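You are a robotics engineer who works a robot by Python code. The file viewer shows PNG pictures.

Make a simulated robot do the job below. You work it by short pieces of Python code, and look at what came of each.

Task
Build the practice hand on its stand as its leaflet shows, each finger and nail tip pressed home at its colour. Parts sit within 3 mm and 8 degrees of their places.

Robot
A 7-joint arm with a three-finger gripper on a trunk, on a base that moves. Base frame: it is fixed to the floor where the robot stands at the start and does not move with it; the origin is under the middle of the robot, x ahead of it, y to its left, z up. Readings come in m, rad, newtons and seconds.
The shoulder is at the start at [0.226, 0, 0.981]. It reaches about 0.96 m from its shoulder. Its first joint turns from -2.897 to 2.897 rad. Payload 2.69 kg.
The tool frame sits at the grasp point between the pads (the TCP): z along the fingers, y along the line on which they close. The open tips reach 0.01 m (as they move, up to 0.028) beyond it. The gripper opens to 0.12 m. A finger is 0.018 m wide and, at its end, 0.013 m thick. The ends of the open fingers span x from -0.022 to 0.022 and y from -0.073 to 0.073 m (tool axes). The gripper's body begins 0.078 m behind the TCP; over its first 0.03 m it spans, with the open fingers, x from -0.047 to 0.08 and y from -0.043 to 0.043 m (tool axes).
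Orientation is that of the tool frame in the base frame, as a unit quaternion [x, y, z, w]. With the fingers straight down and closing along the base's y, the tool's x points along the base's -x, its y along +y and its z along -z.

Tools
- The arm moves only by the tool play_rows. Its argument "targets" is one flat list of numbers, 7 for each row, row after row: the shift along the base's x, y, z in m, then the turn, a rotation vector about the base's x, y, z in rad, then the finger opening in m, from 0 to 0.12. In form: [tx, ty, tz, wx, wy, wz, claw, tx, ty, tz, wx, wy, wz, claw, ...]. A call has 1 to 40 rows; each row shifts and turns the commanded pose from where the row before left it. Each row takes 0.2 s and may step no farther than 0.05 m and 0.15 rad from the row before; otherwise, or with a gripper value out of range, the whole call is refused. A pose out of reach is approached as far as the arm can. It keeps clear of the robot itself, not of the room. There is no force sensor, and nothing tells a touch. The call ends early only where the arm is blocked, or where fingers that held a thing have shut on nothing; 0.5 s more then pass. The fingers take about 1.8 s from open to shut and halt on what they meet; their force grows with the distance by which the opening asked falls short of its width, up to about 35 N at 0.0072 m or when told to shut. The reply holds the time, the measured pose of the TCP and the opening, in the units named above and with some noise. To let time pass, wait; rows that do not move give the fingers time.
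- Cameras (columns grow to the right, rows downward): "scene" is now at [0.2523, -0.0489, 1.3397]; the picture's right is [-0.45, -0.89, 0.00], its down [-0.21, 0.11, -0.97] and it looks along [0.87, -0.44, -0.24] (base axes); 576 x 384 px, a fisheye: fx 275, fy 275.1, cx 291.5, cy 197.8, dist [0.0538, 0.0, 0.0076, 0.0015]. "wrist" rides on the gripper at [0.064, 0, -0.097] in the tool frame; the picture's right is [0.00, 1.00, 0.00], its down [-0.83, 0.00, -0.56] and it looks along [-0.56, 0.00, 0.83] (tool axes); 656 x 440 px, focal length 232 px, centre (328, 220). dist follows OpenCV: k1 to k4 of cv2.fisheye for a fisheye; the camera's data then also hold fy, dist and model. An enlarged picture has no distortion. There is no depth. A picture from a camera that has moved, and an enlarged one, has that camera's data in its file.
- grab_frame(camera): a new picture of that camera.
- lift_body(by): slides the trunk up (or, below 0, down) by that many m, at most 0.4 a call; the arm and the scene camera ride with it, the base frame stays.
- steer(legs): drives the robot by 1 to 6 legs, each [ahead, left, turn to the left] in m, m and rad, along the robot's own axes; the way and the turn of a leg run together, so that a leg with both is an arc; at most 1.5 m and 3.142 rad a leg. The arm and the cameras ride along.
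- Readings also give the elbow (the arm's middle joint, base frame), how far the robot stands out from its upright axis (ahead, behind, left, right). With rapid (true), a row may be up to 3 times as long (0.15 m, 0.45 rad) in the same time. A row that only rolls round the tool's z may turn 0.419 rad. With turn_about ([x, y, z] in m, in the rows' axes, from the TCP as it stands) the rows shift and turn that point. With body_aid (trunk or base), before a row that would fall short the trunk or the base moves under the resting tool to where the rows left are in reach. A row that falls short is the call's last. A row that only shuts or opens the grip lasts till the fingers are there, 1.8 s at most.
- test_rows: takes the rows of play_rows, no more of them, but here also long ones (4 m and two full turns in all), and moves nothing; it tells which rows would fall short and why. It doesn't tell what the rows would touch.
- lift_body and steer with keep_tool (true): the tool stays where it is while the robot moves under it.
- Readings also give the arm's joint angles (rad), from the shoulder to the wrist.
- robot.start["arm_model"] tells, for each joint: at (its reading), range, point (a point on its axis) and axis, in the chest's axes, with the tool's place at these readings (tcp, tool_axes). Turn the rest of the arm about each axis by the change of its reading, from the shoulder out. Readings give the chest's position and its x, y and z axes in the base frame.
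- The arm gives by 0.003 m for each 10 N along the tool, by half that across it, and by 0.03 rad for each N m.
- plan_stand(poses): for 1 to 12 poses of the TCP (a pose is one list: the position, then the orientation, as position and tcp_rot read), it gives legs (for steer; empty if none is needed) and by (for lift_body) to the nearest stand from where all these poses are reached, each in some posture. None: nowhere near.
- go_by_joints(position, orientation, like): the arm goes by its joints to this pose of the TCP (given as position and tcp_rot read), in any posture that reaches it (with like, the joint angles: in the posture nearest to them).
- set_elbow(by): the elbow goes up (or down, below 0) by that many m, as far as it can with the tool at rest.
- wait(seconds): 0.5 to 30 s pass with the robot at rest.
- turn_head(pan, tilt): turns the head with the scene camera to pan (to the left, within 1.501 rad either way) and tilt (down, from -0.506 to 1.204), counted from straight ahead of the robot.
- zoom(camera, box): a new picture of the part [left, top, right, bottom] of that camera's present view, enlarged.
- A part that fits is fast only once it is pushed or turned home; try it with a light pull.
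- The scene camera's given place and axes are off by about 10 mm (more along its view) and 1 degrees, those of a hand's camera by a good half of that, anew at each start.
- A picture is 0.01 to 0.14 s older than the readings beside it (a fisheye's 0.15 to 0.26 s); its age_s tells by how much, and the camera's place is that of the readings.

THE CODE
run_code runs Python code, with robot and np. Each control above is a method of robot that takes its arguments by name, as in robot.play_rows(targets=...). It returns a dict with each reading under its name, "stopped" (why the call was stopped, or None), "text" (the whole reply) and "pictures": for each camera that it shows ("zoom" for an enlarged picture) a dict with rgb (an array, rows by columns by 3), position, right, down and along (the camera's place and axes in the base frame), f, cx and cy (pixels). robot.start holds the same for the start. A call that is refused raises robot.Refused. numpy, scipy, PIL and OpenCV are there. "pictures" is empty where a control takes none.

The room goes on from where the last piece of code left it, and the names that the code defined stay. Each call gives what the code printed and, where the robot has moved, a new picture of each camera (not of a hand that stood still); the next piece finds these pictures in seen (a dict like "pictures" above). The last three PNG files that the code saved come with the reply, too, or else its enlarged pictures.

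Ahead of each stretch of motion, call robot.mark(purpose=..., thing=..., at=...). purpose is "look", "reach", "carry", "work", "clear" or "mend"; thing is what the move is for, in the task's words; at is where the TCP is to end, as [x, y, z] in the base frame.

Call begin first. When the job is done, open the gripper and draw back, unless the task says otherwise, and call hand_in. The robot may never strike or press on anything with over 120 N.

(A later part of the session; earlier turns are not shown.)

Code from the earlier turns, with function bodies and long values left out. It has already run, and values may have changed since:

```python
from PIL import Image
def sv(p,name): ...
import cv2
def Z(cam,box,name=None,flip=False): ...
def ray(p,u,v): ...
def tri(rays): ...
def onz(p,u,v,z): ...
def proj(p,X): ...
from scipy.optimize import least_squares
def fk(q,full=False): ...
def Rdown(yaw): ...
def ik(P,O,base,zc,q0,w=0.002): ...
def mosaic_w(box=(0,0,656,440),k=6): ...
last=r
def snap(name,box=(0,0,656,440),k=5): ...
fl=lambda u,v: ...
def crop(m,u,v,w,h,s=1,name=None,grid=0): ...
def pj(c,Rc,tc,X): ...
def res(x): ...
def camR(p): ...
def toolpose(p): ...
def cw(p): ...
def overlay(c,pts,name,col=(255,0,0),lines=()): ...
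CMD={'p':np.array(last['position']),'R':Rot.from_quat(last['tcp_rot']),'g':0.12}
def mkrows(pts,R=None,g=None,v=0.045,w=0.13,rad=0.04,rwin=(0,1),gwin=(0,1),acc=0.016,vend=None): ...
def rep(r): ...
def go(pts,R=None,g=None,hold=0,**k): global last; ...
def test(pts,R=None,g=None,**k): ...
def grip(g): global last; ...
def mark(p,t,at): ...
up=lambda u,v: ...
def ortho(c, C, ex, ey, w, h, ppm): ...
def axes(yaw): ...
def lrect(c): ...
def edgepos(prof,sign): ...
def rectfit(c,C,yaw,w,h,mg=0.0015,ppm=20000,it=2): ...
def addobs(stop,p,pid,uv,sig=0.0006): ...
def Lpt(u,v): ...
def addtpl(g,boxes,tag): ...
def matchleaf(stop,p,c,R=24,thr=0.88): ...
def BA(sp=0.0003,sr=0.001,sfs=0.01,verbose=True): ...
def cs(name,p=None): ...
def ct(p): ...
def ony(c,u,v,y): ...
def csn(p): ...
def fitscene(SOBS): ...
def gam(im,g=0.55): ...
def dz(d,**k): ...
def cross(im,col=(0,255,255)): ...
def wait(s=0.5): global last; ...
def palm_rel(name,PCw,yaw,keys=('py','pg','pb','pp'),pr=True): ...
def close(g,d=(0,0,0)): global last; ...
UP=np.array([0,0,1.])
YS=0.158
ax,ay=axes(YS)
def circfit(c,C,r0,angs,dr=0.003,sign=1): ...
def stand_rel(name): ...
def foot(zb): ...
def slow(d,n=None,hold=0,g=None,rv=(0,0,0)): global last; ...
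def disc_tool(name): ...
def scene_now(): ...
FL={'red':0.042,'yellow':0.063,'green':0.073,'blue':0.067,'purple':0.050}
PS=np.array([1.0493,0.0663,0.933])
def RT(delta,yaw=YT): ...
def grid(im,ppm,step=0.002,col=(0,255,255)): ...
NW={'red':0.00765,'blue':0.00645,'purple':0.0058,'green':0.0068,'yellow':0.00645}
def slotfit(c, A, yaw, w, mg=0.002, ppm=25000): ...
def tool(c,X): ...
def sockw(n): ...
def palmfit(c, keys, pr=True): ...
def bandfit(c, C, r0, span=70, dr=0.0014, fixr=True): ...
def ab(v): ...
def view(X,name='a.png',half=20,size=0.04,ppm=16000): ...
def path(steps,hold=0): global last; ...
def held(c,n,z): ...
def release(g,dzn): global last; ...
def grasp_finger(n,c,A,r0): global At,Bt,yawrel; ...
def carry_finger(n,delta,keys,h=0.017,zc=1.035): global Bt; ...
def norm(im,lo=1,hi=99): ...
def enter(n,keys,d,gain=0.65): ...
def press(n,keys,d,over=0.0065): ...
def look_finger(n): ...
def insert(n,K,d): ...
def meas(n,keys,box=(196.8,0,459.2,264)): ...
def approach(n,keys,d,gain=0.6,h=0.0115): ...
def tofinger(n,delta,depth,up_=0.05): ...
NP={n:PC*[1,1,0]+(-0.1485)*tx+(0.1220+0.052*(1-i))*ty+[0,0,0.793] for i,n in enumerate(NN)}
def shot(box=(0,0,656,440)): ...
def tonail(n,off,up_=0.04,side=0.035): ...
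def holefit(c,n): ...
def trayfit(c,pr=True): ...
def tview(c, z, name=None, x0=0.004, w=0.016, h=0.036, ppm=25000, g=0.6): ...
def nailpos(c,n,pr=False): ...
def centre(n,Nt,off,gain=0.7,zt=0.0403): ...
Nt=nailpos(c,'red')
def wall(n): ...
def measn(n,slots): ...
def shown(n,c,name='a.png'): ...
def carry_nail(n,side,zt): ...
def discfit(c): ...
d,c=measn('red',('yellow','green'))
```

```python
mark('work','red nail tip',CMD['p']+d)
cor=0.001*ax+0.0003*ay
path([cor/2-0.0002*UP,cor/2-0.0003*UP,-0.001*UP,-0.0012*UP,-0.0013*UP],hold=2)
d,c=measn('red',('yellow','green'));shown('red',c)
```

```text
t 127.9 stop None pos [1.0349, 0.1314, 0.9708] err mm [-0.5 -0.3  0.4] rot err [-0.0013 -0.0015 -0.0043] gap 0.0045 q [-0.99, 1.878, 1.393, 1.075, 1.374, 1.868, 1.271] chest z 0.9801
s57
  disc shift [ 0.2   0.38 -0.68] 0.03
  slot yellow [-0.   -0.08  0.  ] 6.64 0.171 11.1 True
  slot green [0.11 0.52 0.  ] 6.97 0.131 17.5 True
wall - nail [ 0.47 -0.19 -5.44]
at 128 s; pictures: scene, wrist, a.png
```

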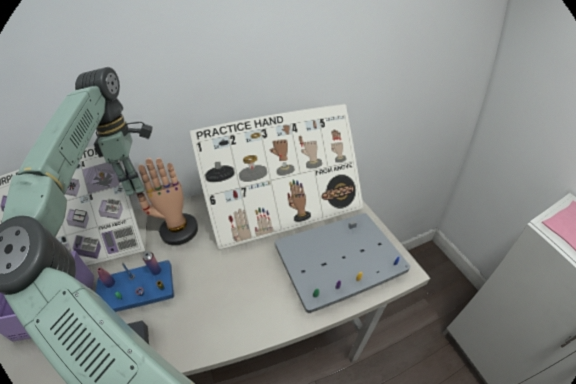

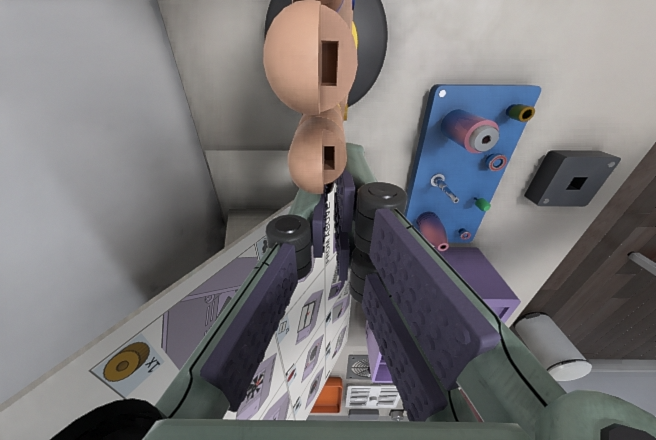

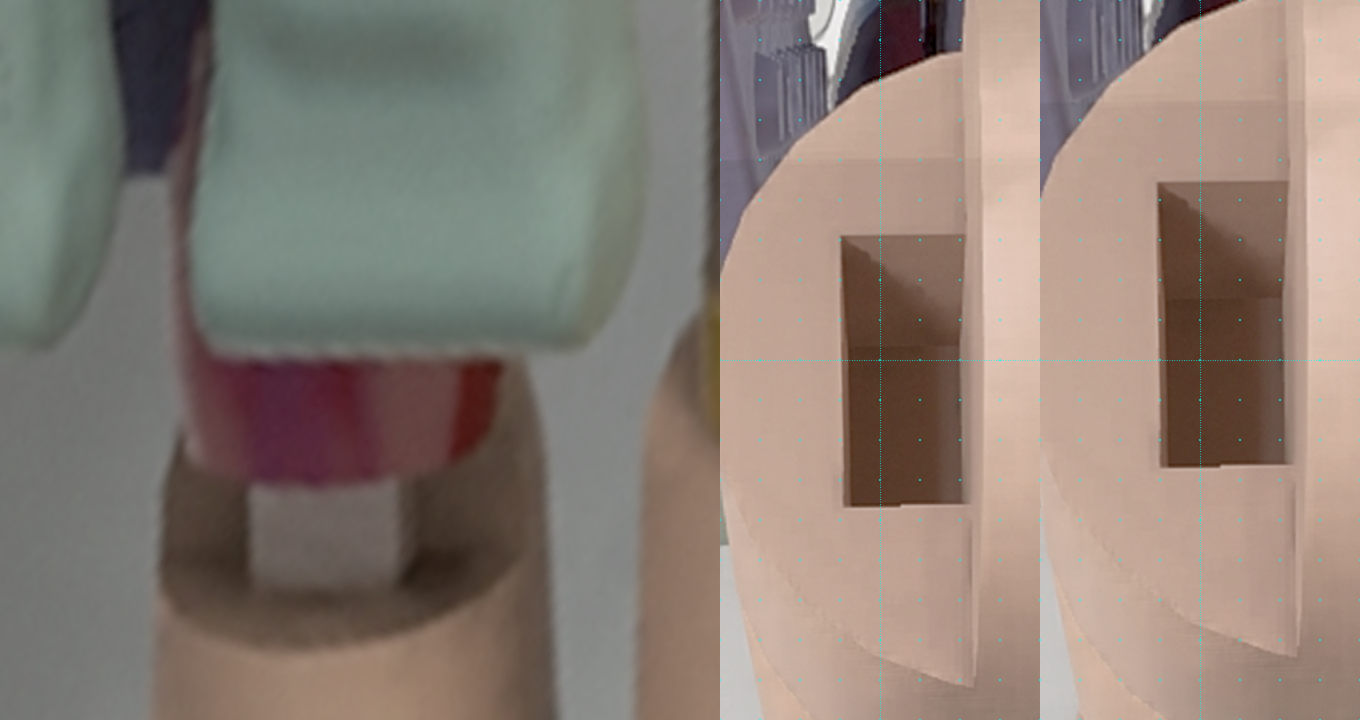

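```python
slow(0.0002*ax-0.0025*UP,2,hold=1)
d,c=measn('red',('yellow','green'))
if d[2]>-0.004:
    slow([0,0,d[2]-0.005],4,hold=2);d,c=measn('red',('yellow','green'))
shown('red',c)
```

```text
t 128.6 stop None pos [1.0356, 0.1329, 0.9702] err mm [-0.   1.2  2.3] rot err [-0.0043  0.0011  0.0001] gap 0.0045 q [-0.991, 1.874, 1.393, 1.075, 1.374, 1.866, 1.272] chest z 0.9811
s58
  disc shift [ 0.15  0.02 -0.13] 0.028
  slot yellow [0.   0.02 0.  ] 6.62 0.169 12.9 True
  slot green [0.12 0.63 0.  ] 6.97 0.131 18.9 True
wall - nail [ 0.48 -0.54 -3.94]
t 129.9 stop None pos [1.0343, 0.1293, 0.9642] err mm [-1.3 -2.4  5.2] rot err [-0.0028 -0.0002  0.0001] gap 0.0045 q [-0.993, 1.866, 1.396, 1.086, 1.377, 1.857, 1.267] chest z 0.9813
s59
  disc shift [0.93 0.67 0.14] 0.031
  slot yellow [-0.12 -0.43  0.  ] 6.65 0.174 13.5 True
  slot green [-0.06  0.09  0.  ] 7.0 0.132 17.4 True
wall - nail [ 0.32 -0.22  0.73]
at 130 s; pictures: scene, wrist, a.png
```

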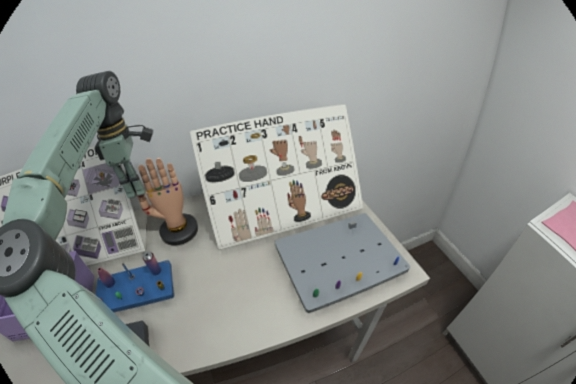

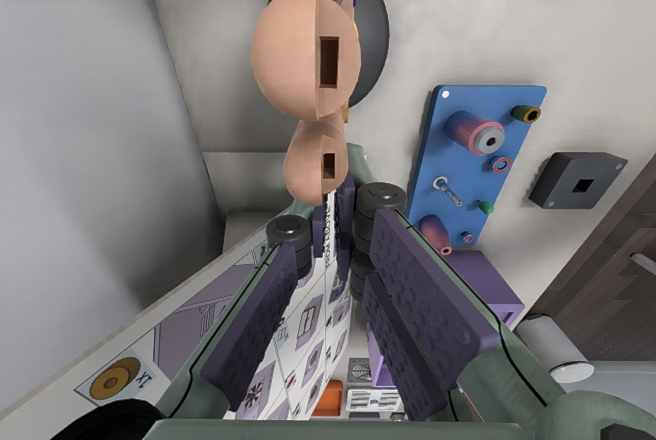

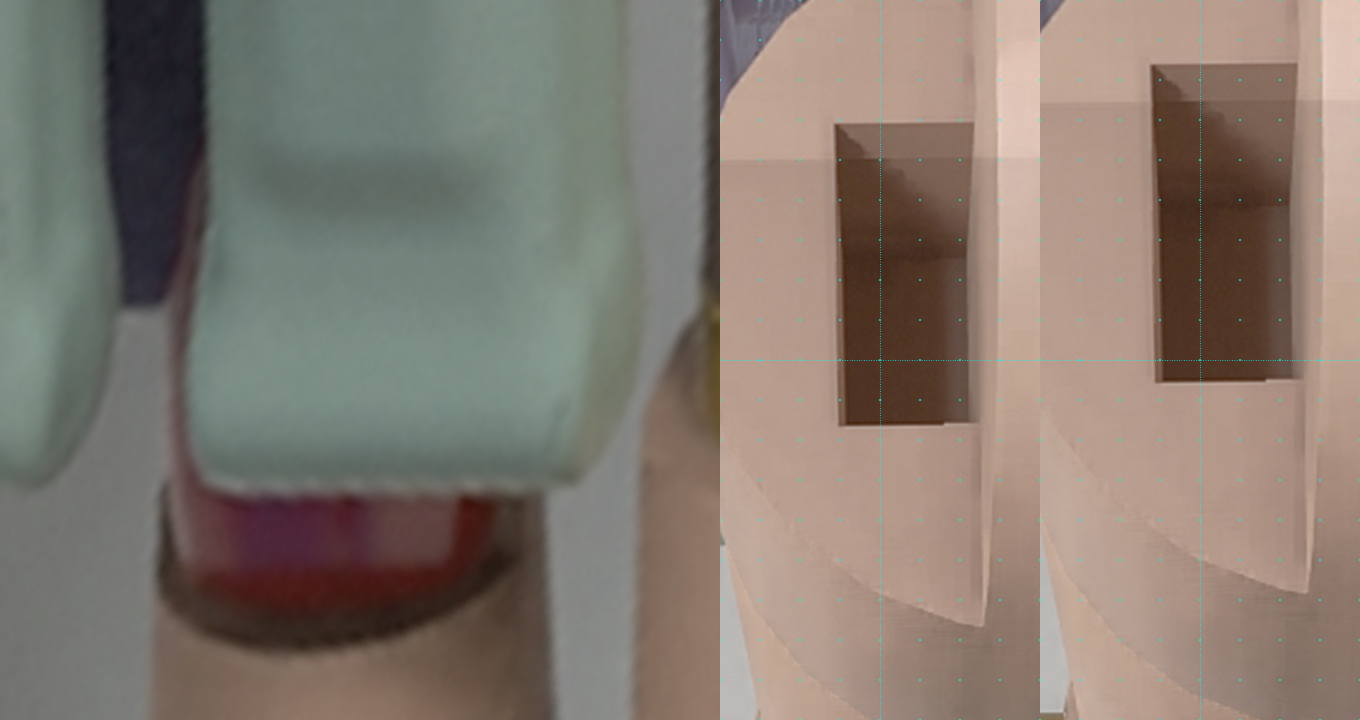

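```python
def pulln(n,slots,c,over=0.0022):
    zc=0.5*(last['position'][2]+c['T'][0][2]);slow([0,0,zc+over-CMD['p'][2]],3,hold=2)
    d,c=measn(n,slots);shown(n,c);return d,c
d,c=pulln('red',('yellow','green'),c)
```

```text
t 131.0 stop None pos [1.0363, 0.132, 0.9656] err mm [ 0.7  0.3 -1.4] rot err [-0.0078  0.0093 -0.0043] gap 0.0045 q [-0.988, 1.869, 1.4, 1.072, 1.374, 1.866, 1.274] chest z 0.981
s60
  disc shift [-0.05  0.7   0.63] 0.029
  slot yellow [ 0.28 -0.34  0.  ] 6.65 0.163 14.3 True
  slot green [0.36 0.24 0.  ] 6.98 0.132 16.3 True
wall - nail [ 0.21 -0.36  0.66]
at 131 s; pictures: scene, wrist, a.png
```

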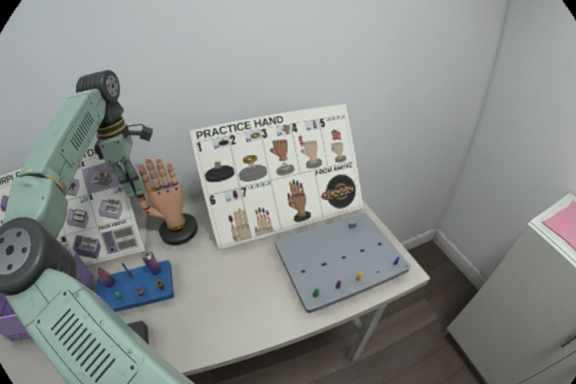

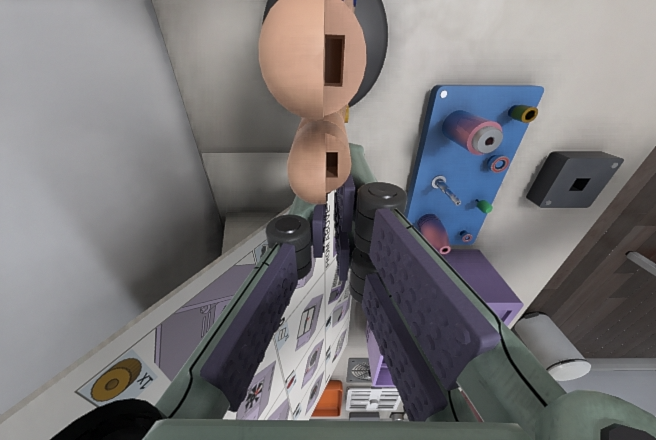

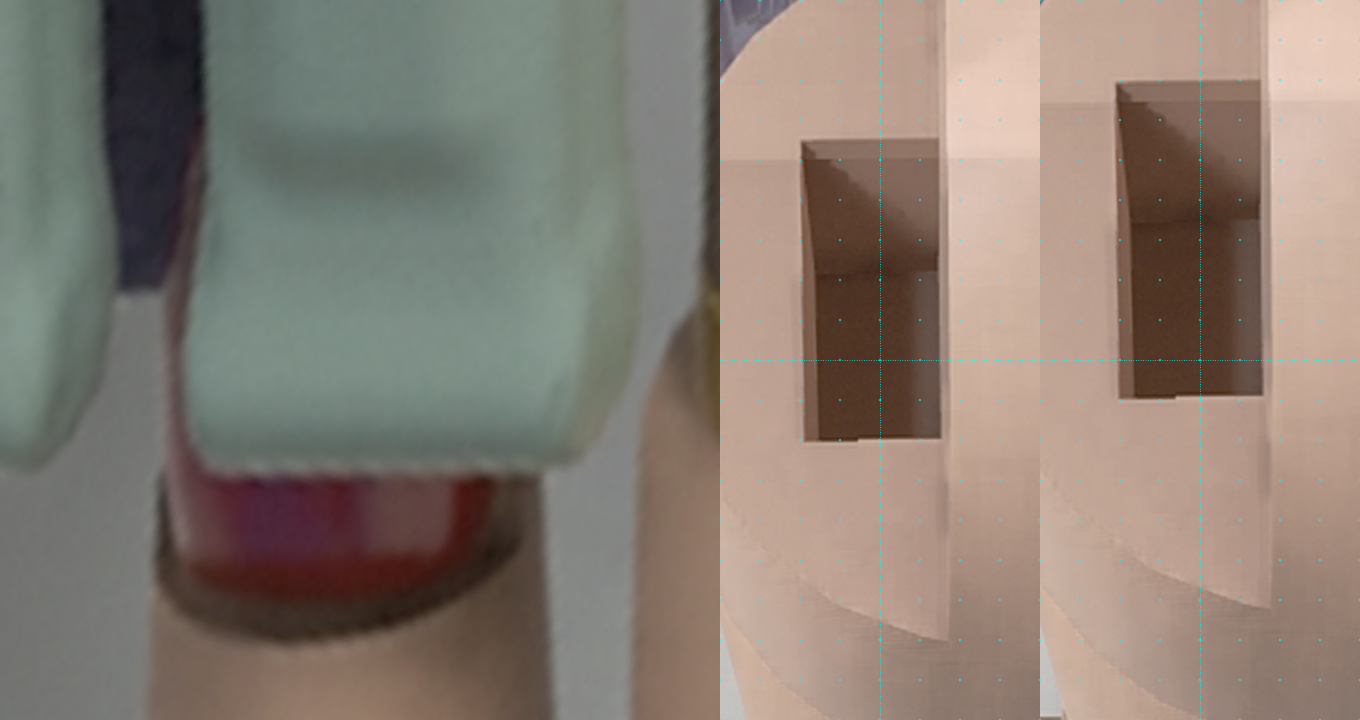

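```python
mark('clear','red nail tip',CMD['p']+0.04*UP)
release(0.014,-0.0015)
def tonail(n,off,via):
    R=RT(0);G=NP[n]+0.0006*UP-R.as_matrix()@[off,-0.0023,0.0403]+[-0.0002,-0.0005,0]
    mark('reach',n+' nail tip',G)
    go(via+[[G[0],G[1],0.92],G],R,0.015,hold=2,rad=0.035,rwin=(0.2,0.8),gwin=(0.25,1),acc=0.014)
    c=shot((131.2,0,393.6,264));Nt=nailpos(c,n,True)
    Image.fromarray(np.hstack([tview(c,Nt[2],x0=off),tview(c,Nt[2]-0.029,x0=off)])).save('a.png');return Nt,c
p=CMD['p']+0.05*UP
Nt,c=tonail('purple',-0.0055,[p,p-0.09*ax])
Z('scene',[128,150,208,230],'b.png')
```

```text
t 131.7 stop None pos [1.0355, 0.1315, 0.9659] err mm [-0.1 -0.2  0.4] rot err [ 0.0015 -0.0013 -0.0043] gap 0.0141 q [-0.995, 1.871, 1.396, 1.087, 1.377, 1.859, 1.267] chest z 0.9811
t 135.8 stop None pos [0.78, -0.3054, 0.833] err mm [-1.  -0.7 -0.9] rot err [ 0.0002 -0.0028 -0.0043] gap 0.0141 q [-0.632, 1.841, 1.429, 2.271, 1.274, 1.501, -0.234] chest z 0.9824
s61
  hole blue [-0.43  0.4   0.  ] 9.29 7.39 3.4 True
  hole red [-0.41 -0.07  0.  ] 12.65 7.36 3.6 True
  hole purple [-0.52 -0.41  0.  ] 8.19 7.45 7.1 True
tray shift [-0.95 -0.47  0.86] [ 0.3 -0.8  1.1  0.5 -1.   0.1  1.1]
nail in tool [-6.55 -2.96 38.53]
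at 136 s; pictures: scene, wrist, a.png, b.png
```

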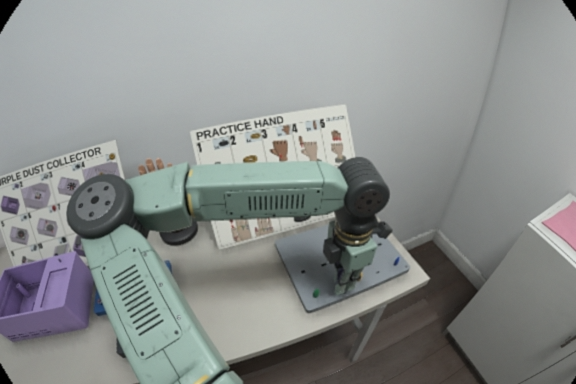

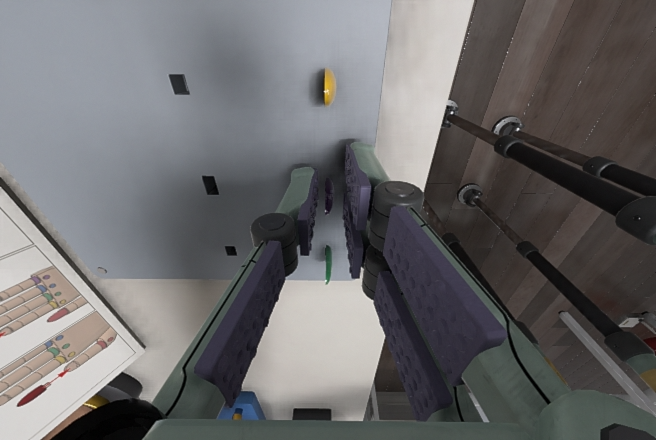

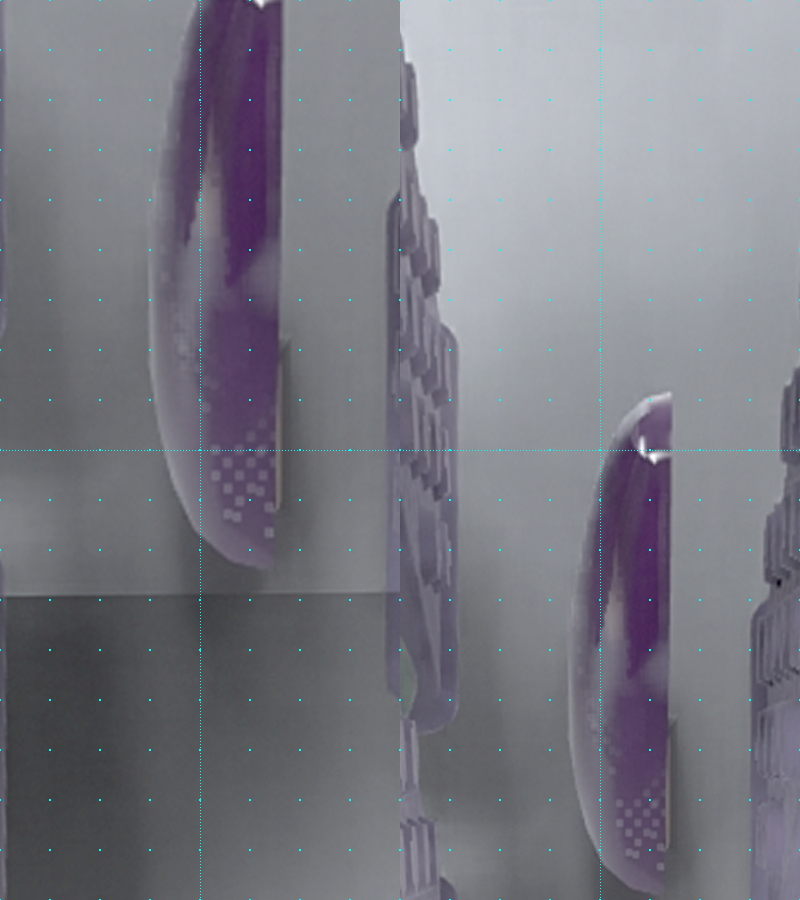

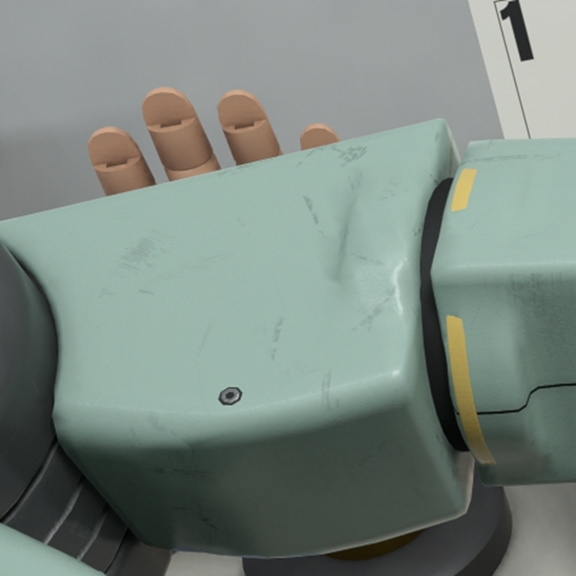

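```python
def centre(n,Nt,off,gain=0.65,zt=0.0405):
    e=Nt-[off,-0.00225,zt];e[0]*=0.7;e[2]*=1.25;slow(CMD['R'].as_matrix()@(gain*e),2,hold=1,g=0.012)
    c=shot((131.2,0,393.6,264));return nailpos(c,n),c
def okn(Nt,off): return abs(Nt[1]+0.00225)<0.0007 and 0.0398<Nt[2]<0.0414 and 0.004<Nt[0]*np.sign(off)<0.0073
def pinch(n,off):
    close(0.0);c=shot((131.2,0,393.6,264));Nt=nailpos(c,n)
    Image.fromarray(np.hstack([tview(c,Nt[2],x0=Nt[0]),tview(c,Nt[2]-0.029,x0=Nt[0])])).save('a.png');return Nt,c
Nt,c=centre('purple',Nt,-0.0055)
if okn(Nt,-0.0055): Nt,c=pinch('purple',-0.0055)
```

```text
t 136.6 stop None pos [0.7797, -0.3049, 0.8346] err mm [-1.6 -0.8 -0.9] rot err [ 0.0002 -0.0028 -0.0043] gap 0.0107 q [-0.637, 1.845, 1.424, 2.271, 1.271, 1.504, -0.23] chest z 0.9824
s62
tray shift [ 0.62 -1.1   2.05] [-1.2 -0.5  0.5  0.5  0.4 -0.2  2.6]
nail in tool [-5.56 -2.47 40.57]
t 137.6 stop None pos [0.7797, -0.3049, 0.8347] err mm [-1.6 -0.8 -0.8] rot err [ 0.0002 -0.0028 -0.0043] gap 0.0046 q [-0.637, 1.845, 1.424, 2.271, 1.271, 1.504, -0.23] chest z 0.9824
s63
tray shift [ 0.58 -1.13  2.03] [-1.2 -0.4  0.6  0.4  0.4 -0.1  2.5]
nail in tool [-5.53 -2.43 40.59]
at 138 s; pictures: scene, wrist, a.png
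```

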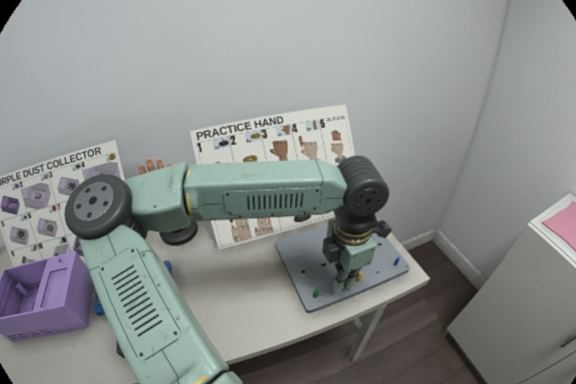

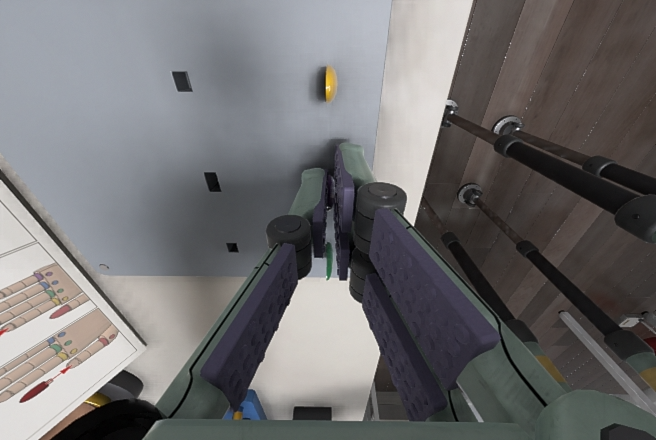

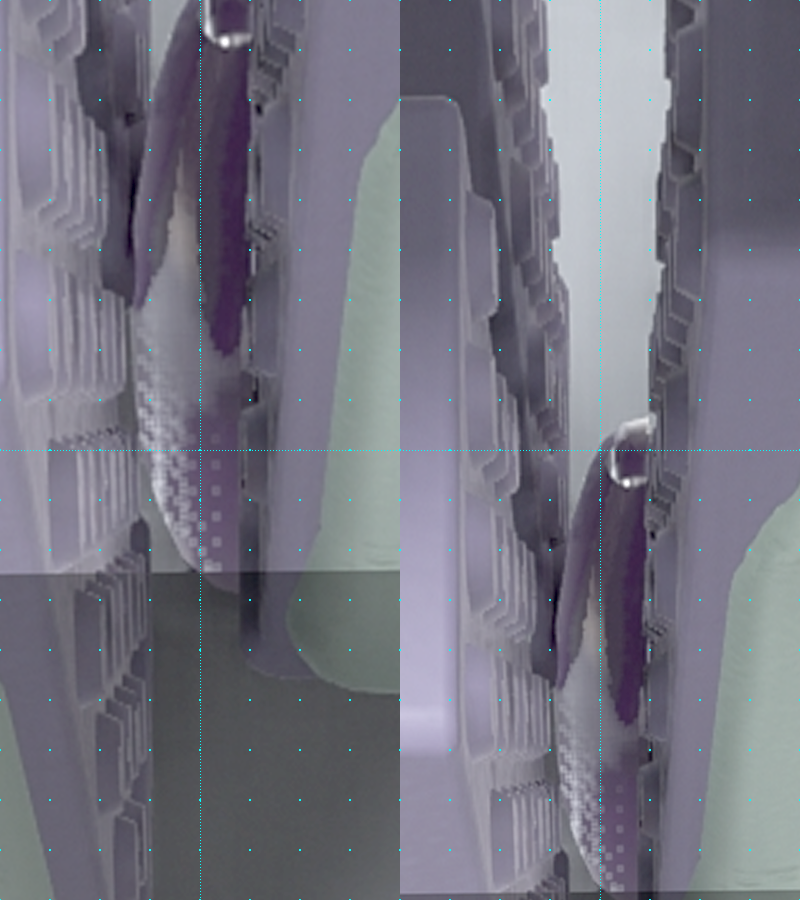

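```python
carry_nail('purple',-0.015,0.04)
d,c=measn('purple',('purple','blue','green','yellow'));shown('purple',c)
Image.fromarray(c['rgb'][::-1,::-1][:1000,500:1500]).save('b.png')
Z('scene',[122,150,202,230],'c.png')
```

```text
every row is in reach
t 141.5 stop None pos [1.0486, 0.0262, 1.0341] err mm [-0.1 -0.7 -0.1] rot err [ 0.0002 -0.0028 -0.0043] gap 0.0046 q [-0.82, 1.955, 1.319, 1.047, 1.344, 1.967, 1.091] chest z 0.9807
s64
  disc shift [-1.2   0.83 -0.89] 0.049
  slot purple [-1.15 -0.3   0.  ] 5.87 0.161 0.8 True
  slot blue [-0.13 -0.75  0.  ] 7.52 0.149 0.5 False
  slot green [-0.1   0.89  0.  ] 6.81 0.147 3.5 True
  slot yellow [nan nan nan] nan nan -0.0 False
wall - nail [  2.17   0.88 -12.71]
at 142 s; pictures: scene, wrist, a.png, b.png, c.png
```

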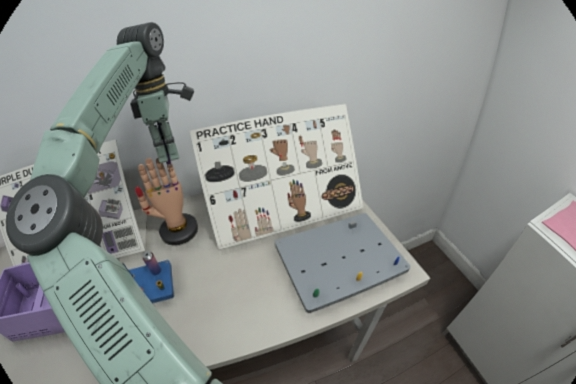

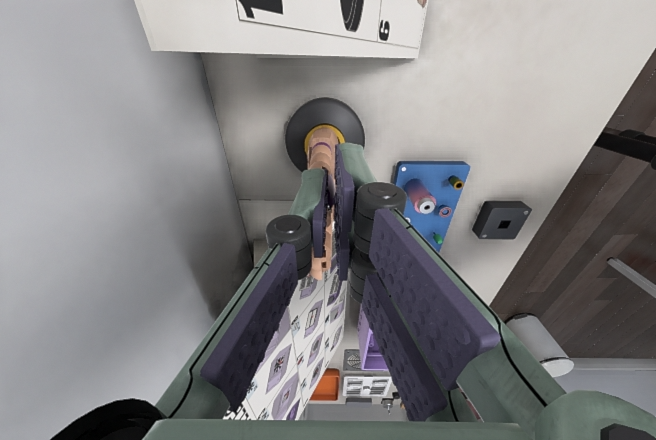

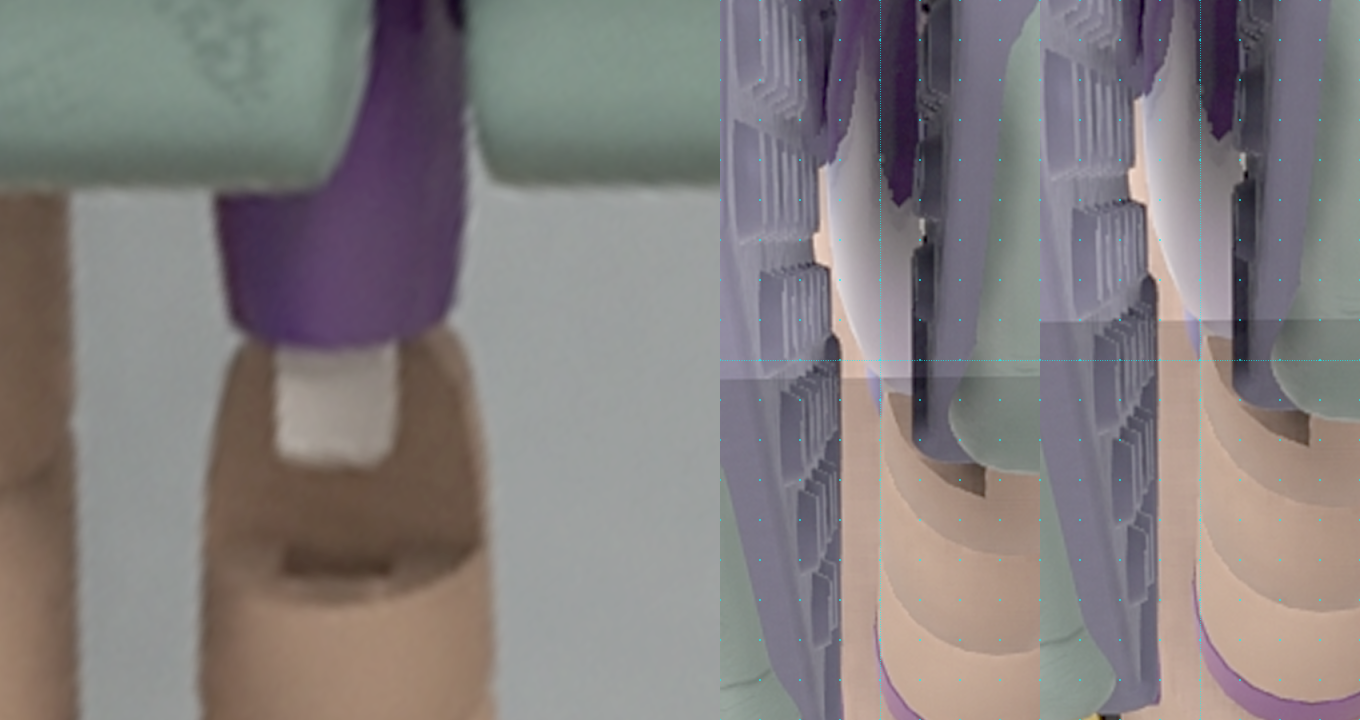

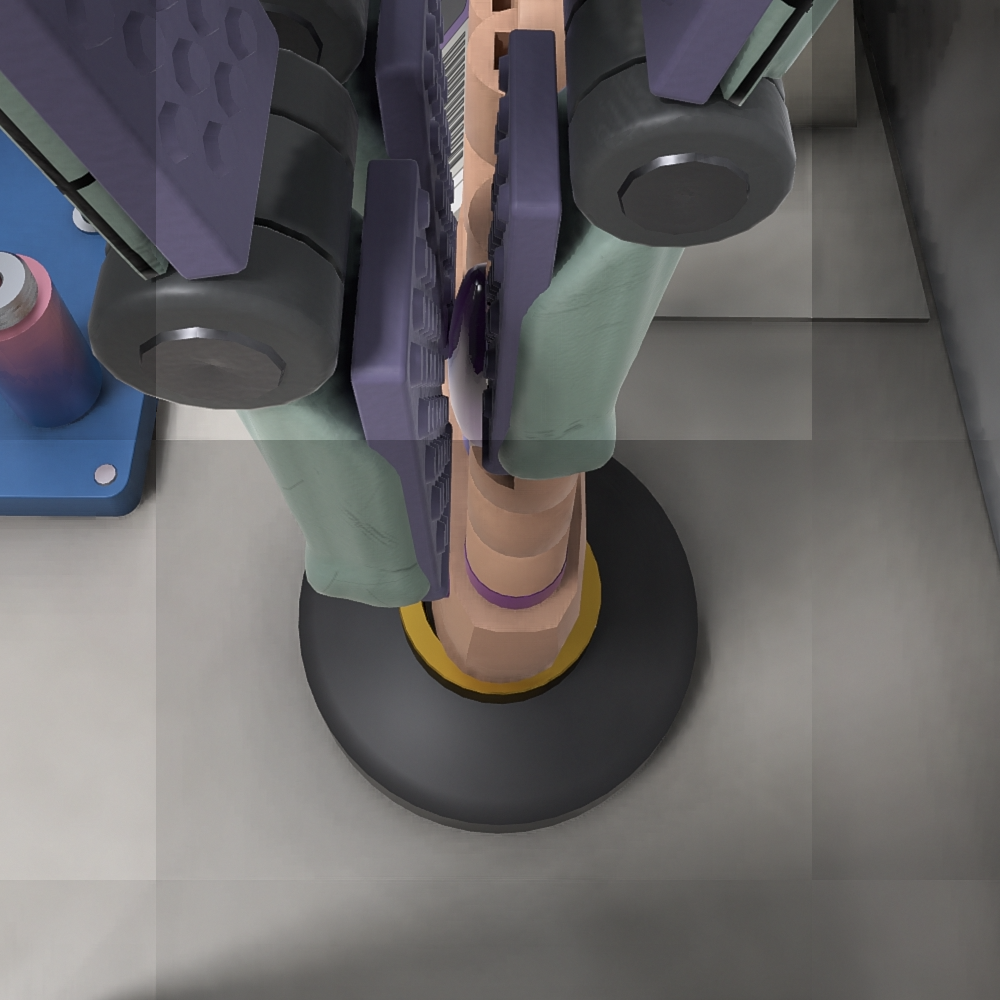

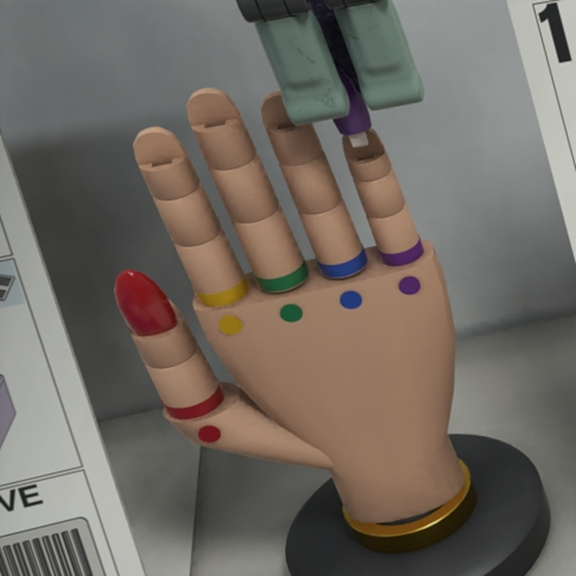

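```python
def shown(n,c,name='a.png',d=None):
    a=view(wall(n)+0.008*UP,None,size=0.036,ppm=20000)
    z2=Nt[2]+0.0065 if d is None else Nt[2]-d[2]
    b=[cv2.resize(tview(c,z,x0=Nt[0]),None,fx=0.8,fy=0.8,interpolation=cv2.INTER_AREA) for z in (Nt[2],z2)]
    Image.fromarray(np.hstack([a]+b)).save(name)
slow(0.0028*ax+0.0004*ay-0.004*UP,4,hold=2)
d,c=measn('purple',());shown('purple',c,d=d)
```

```text
t 142.8 stop None pos [1.0517, 0.0276, 1.0312] err mm [ 0.3 -0.1  1. ] rot err [ 0.0002 -0.0028 -0.0043] gap 0.0046 q [-0.815, 1.95, 1.325, 1.04, 1.347, 1.962, 1.098] chest z 0.9807
s65
  disc shift [ 1.37  0.33 -1.68] 0.039
wall - nail [ 0.57  0.44 -9.14]
at 143 s; pictures: scene, wrist, a.png
```

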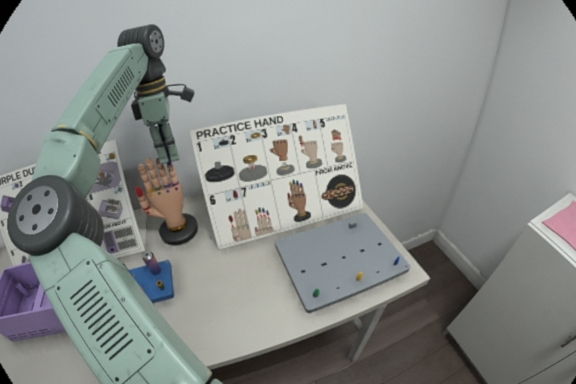

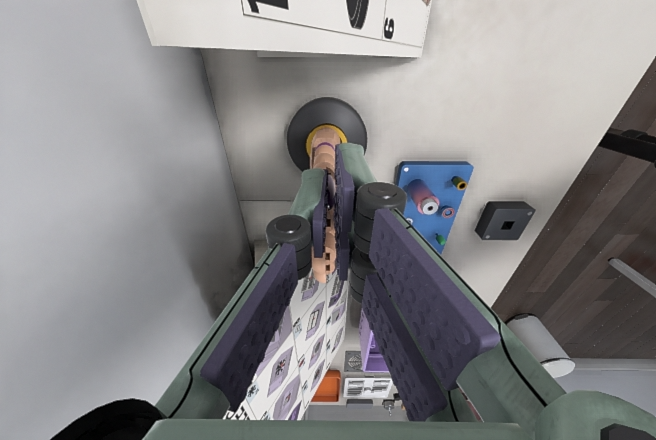

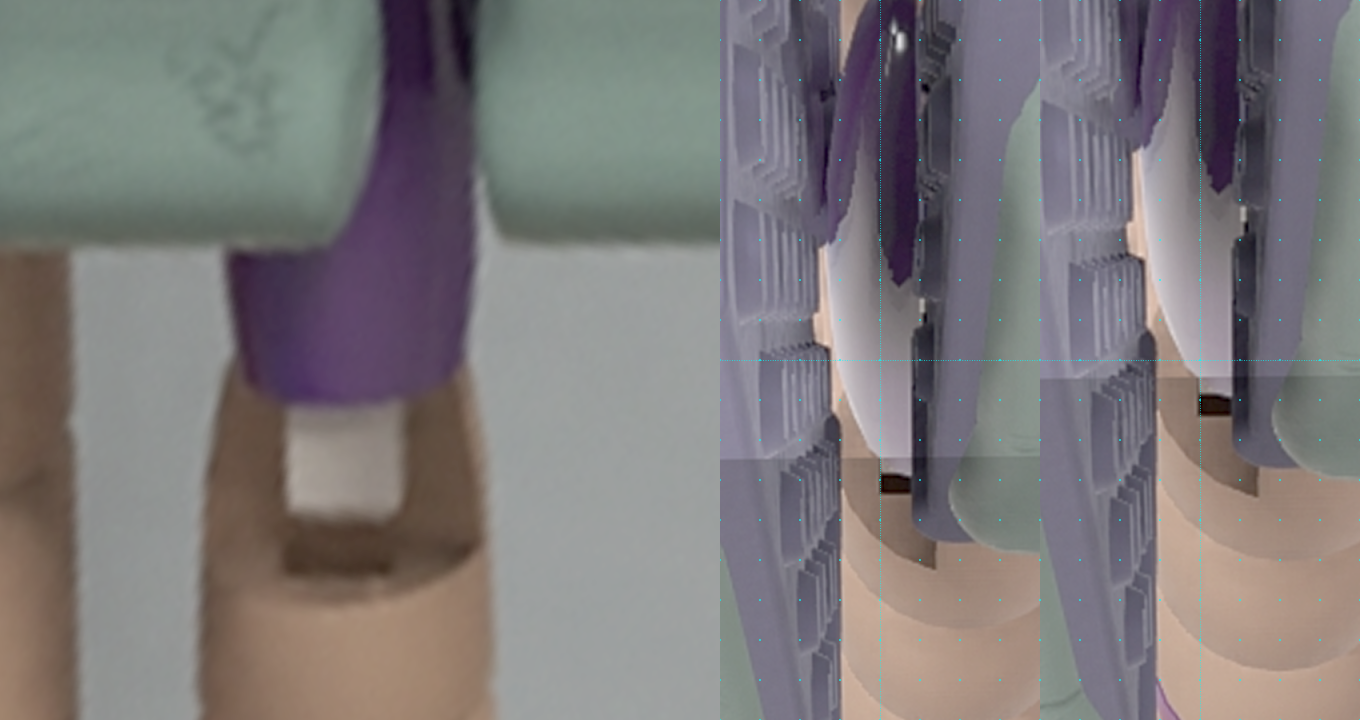

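```python
def entern(n,cor,dz_):
    mark('work',n+' nail tip',CMD['p']+cor+dz_*UP);r=(dz_+0.0035+0.0008)/3
    path([cor/2-0.0004*UP,cor/2-0.0004*UP]+[r*UP]*3,hold=1)
entern('purple',0.0007*ax+0.0002*ay,d[2])
d,c=measn('purple',());shown('purple',c,d=d)
```

```text
t 144.2 stop None pos [1.0522, 0.0279, 1.0269] err mm [ 0.1 -0.1  2.4] rot err [ 0.0002 -0.0028 -0.0043] gap 0.0046 q [-0.819, 1.943, 1.326, 1.049, 1.351, 1.957, 1.096] chest z 0.9808
s66
  disc shift [ 0.33  0.63 -1.92] 0.043
wall - nail [ 0.    0.39 -4.92]
at 144 s; pictures: scene, wrist, a.png
```

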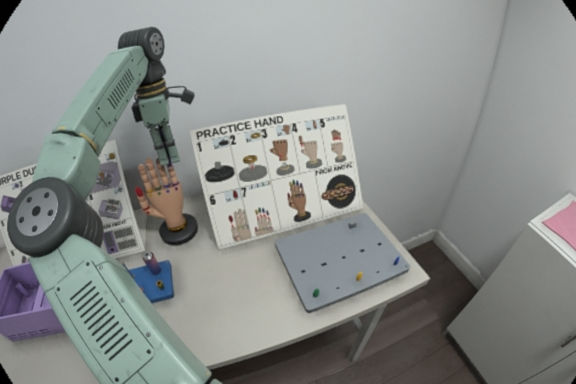

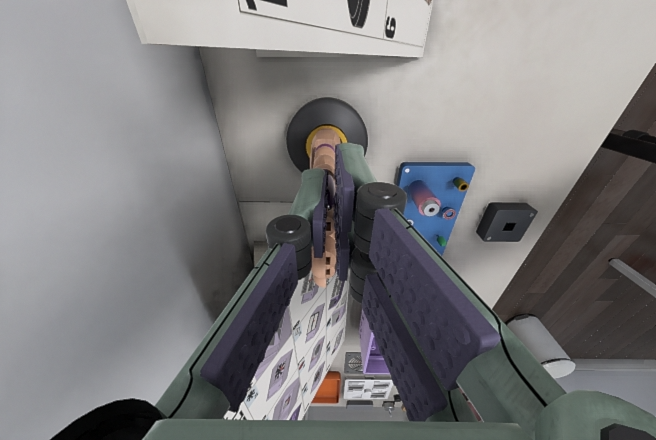

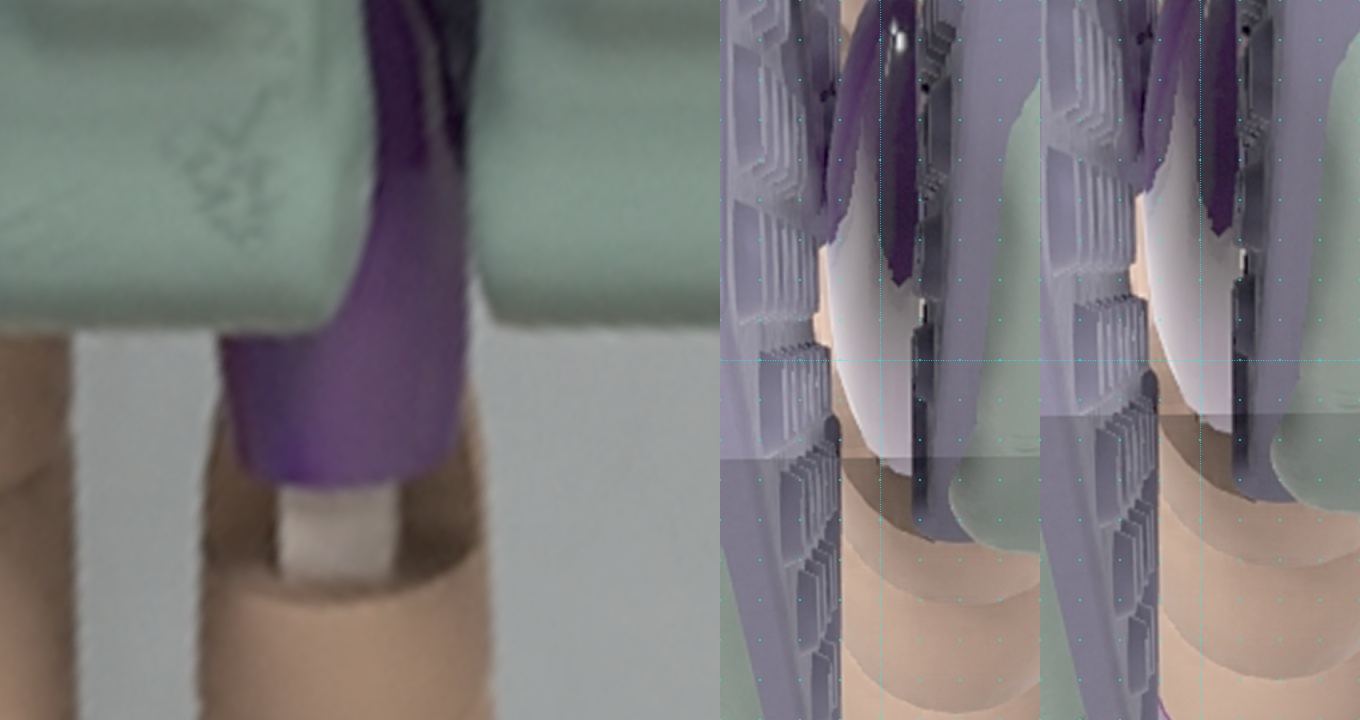

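```python
def pressn(n,slots,total):
    slow(-total*UP,5,hold=2);d,c=measn(n,slots);shown(n,c,'b.png',d=d)
    if d[2]>-0.0008: d,c=pulln(n,slots,c,0.0025)
    return d,c
d,c=pressn('purple',(),0.008)
```

```text
t 145.7 stop None pos [1.0504, 0.0276, 1.0205] err mm [-1.7 -0.4  4. ] rot err [ 0.0002 -0.0028 -0.0015] gap 0.0046 q [-0.827, 1.934, 1.328, 1.066, 1.353, 1.944, 1.087] chest z 0.9809
s67
  disc shift [0.7  0.22 0.18] 0.051
wall - nail [0.31 0.62 0.77]
t 146.8 stop None pos [1.0514, 0.0287, 1.0229] err mm [-0.7  0.7 -0.6] rot err [-0.0028 -0.0002 -0.0015] gap 0.0046 q [-0.824, 1.937, 1.328, 1.058, 1.349, 1.951, 1.091] chest z 0.9803
s68
  disc shift [ 1.14 -0.7   0.01] 0.045
wall - nail [ 0.44  0.09 -0.12]
at 147 s; pictures: scene, wrist, b.png, a.png
```

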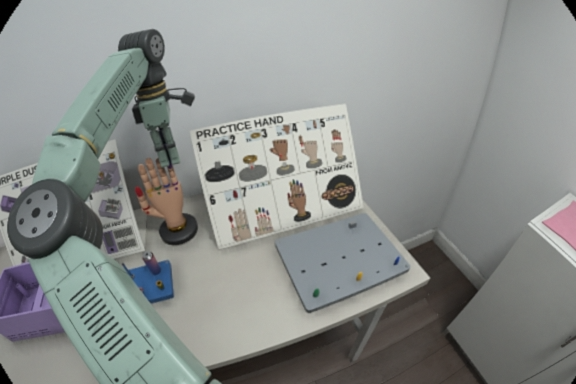

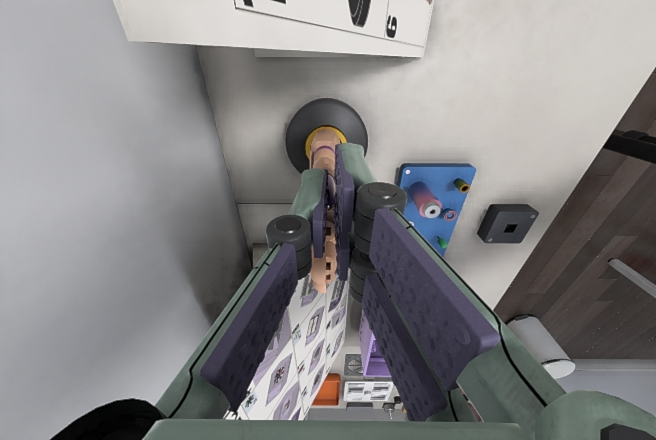

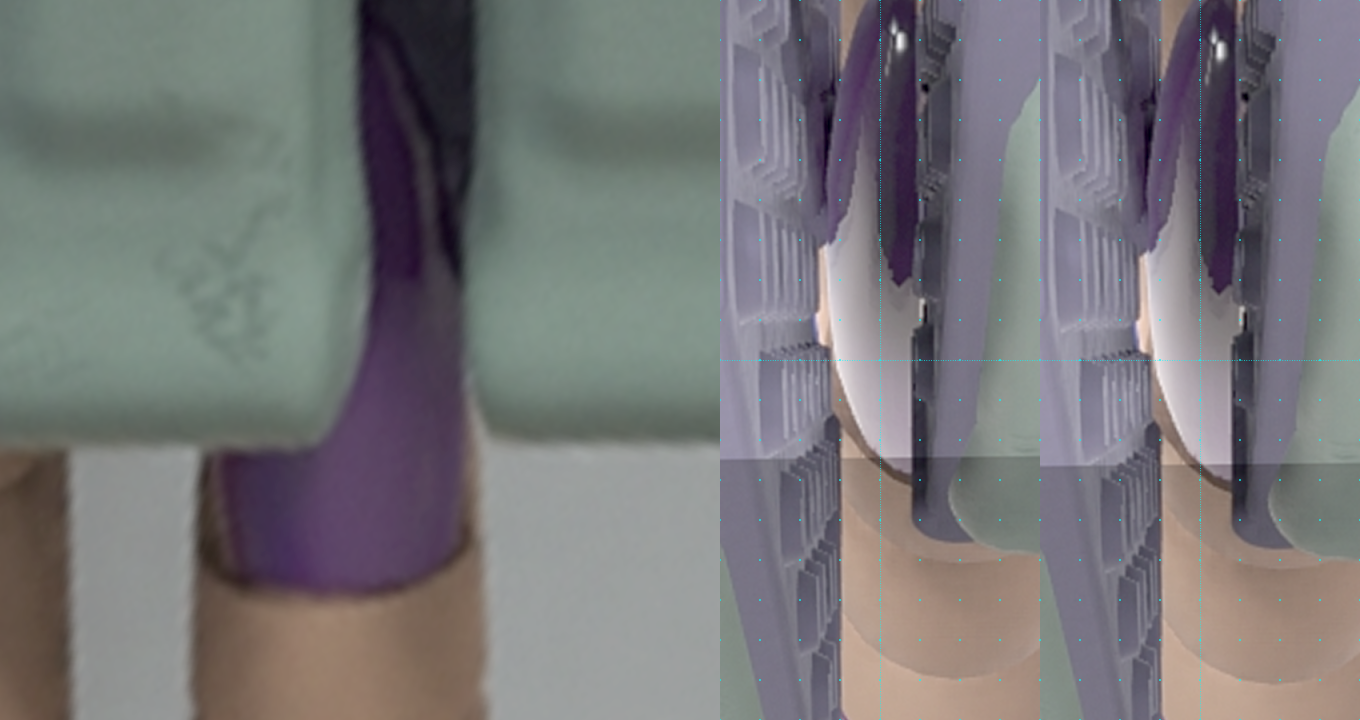

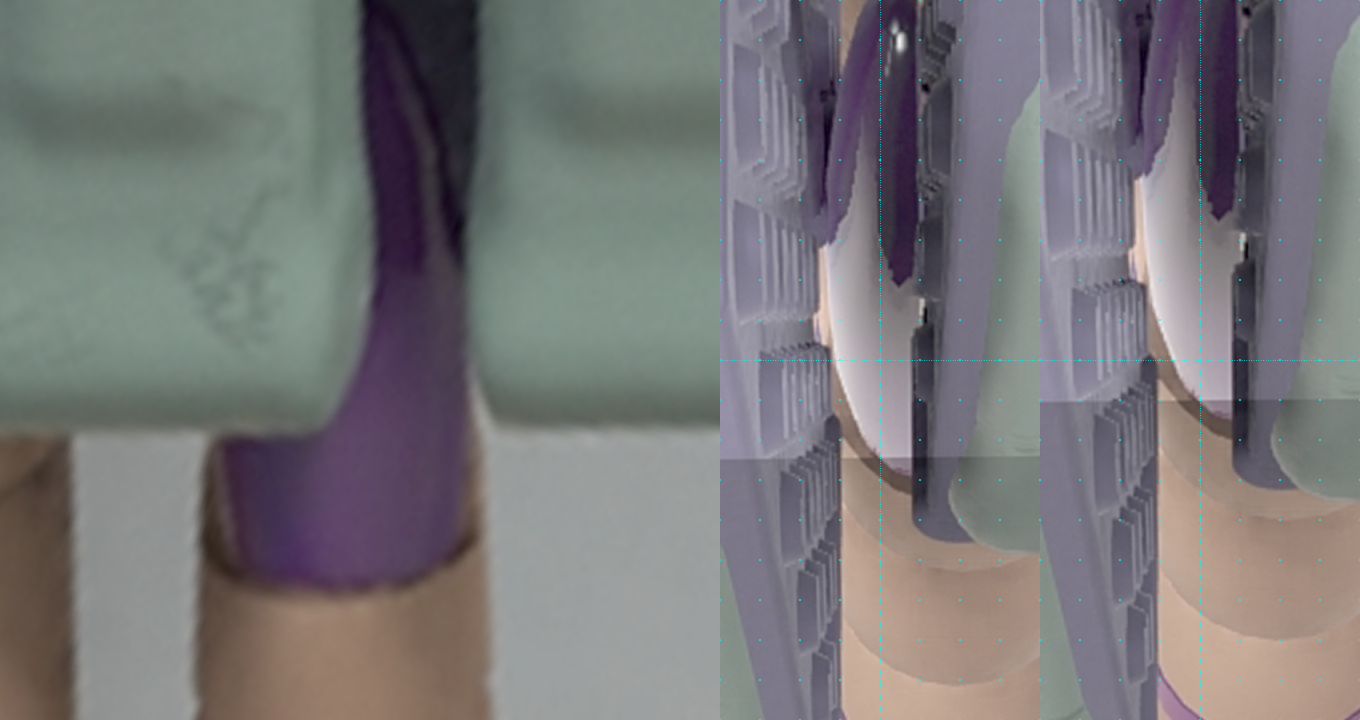

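```python
slow(0.0017*UP,2,hold=2)
d,c=measn('purple',());shown('purple',c,d=d)
```

```text
t 147.7 stop None pos [1.0518, 0.0287, 1.0245] err mm [-0.3  0.7 -0.7] rot err [-0.0028 -0.0002 -0.0015] gap 0.0046 q [-0.822, 1.939, 1.328, 1.054, 1.349, 1.953, 1.093] chest z 0.9804
s69
  disc shift [-0.03  1.12  0.55] 0.049
wall - nail [-0.35 -0.07 -2.11]
at 148 s; pictures: scene, wrist, a.png
```

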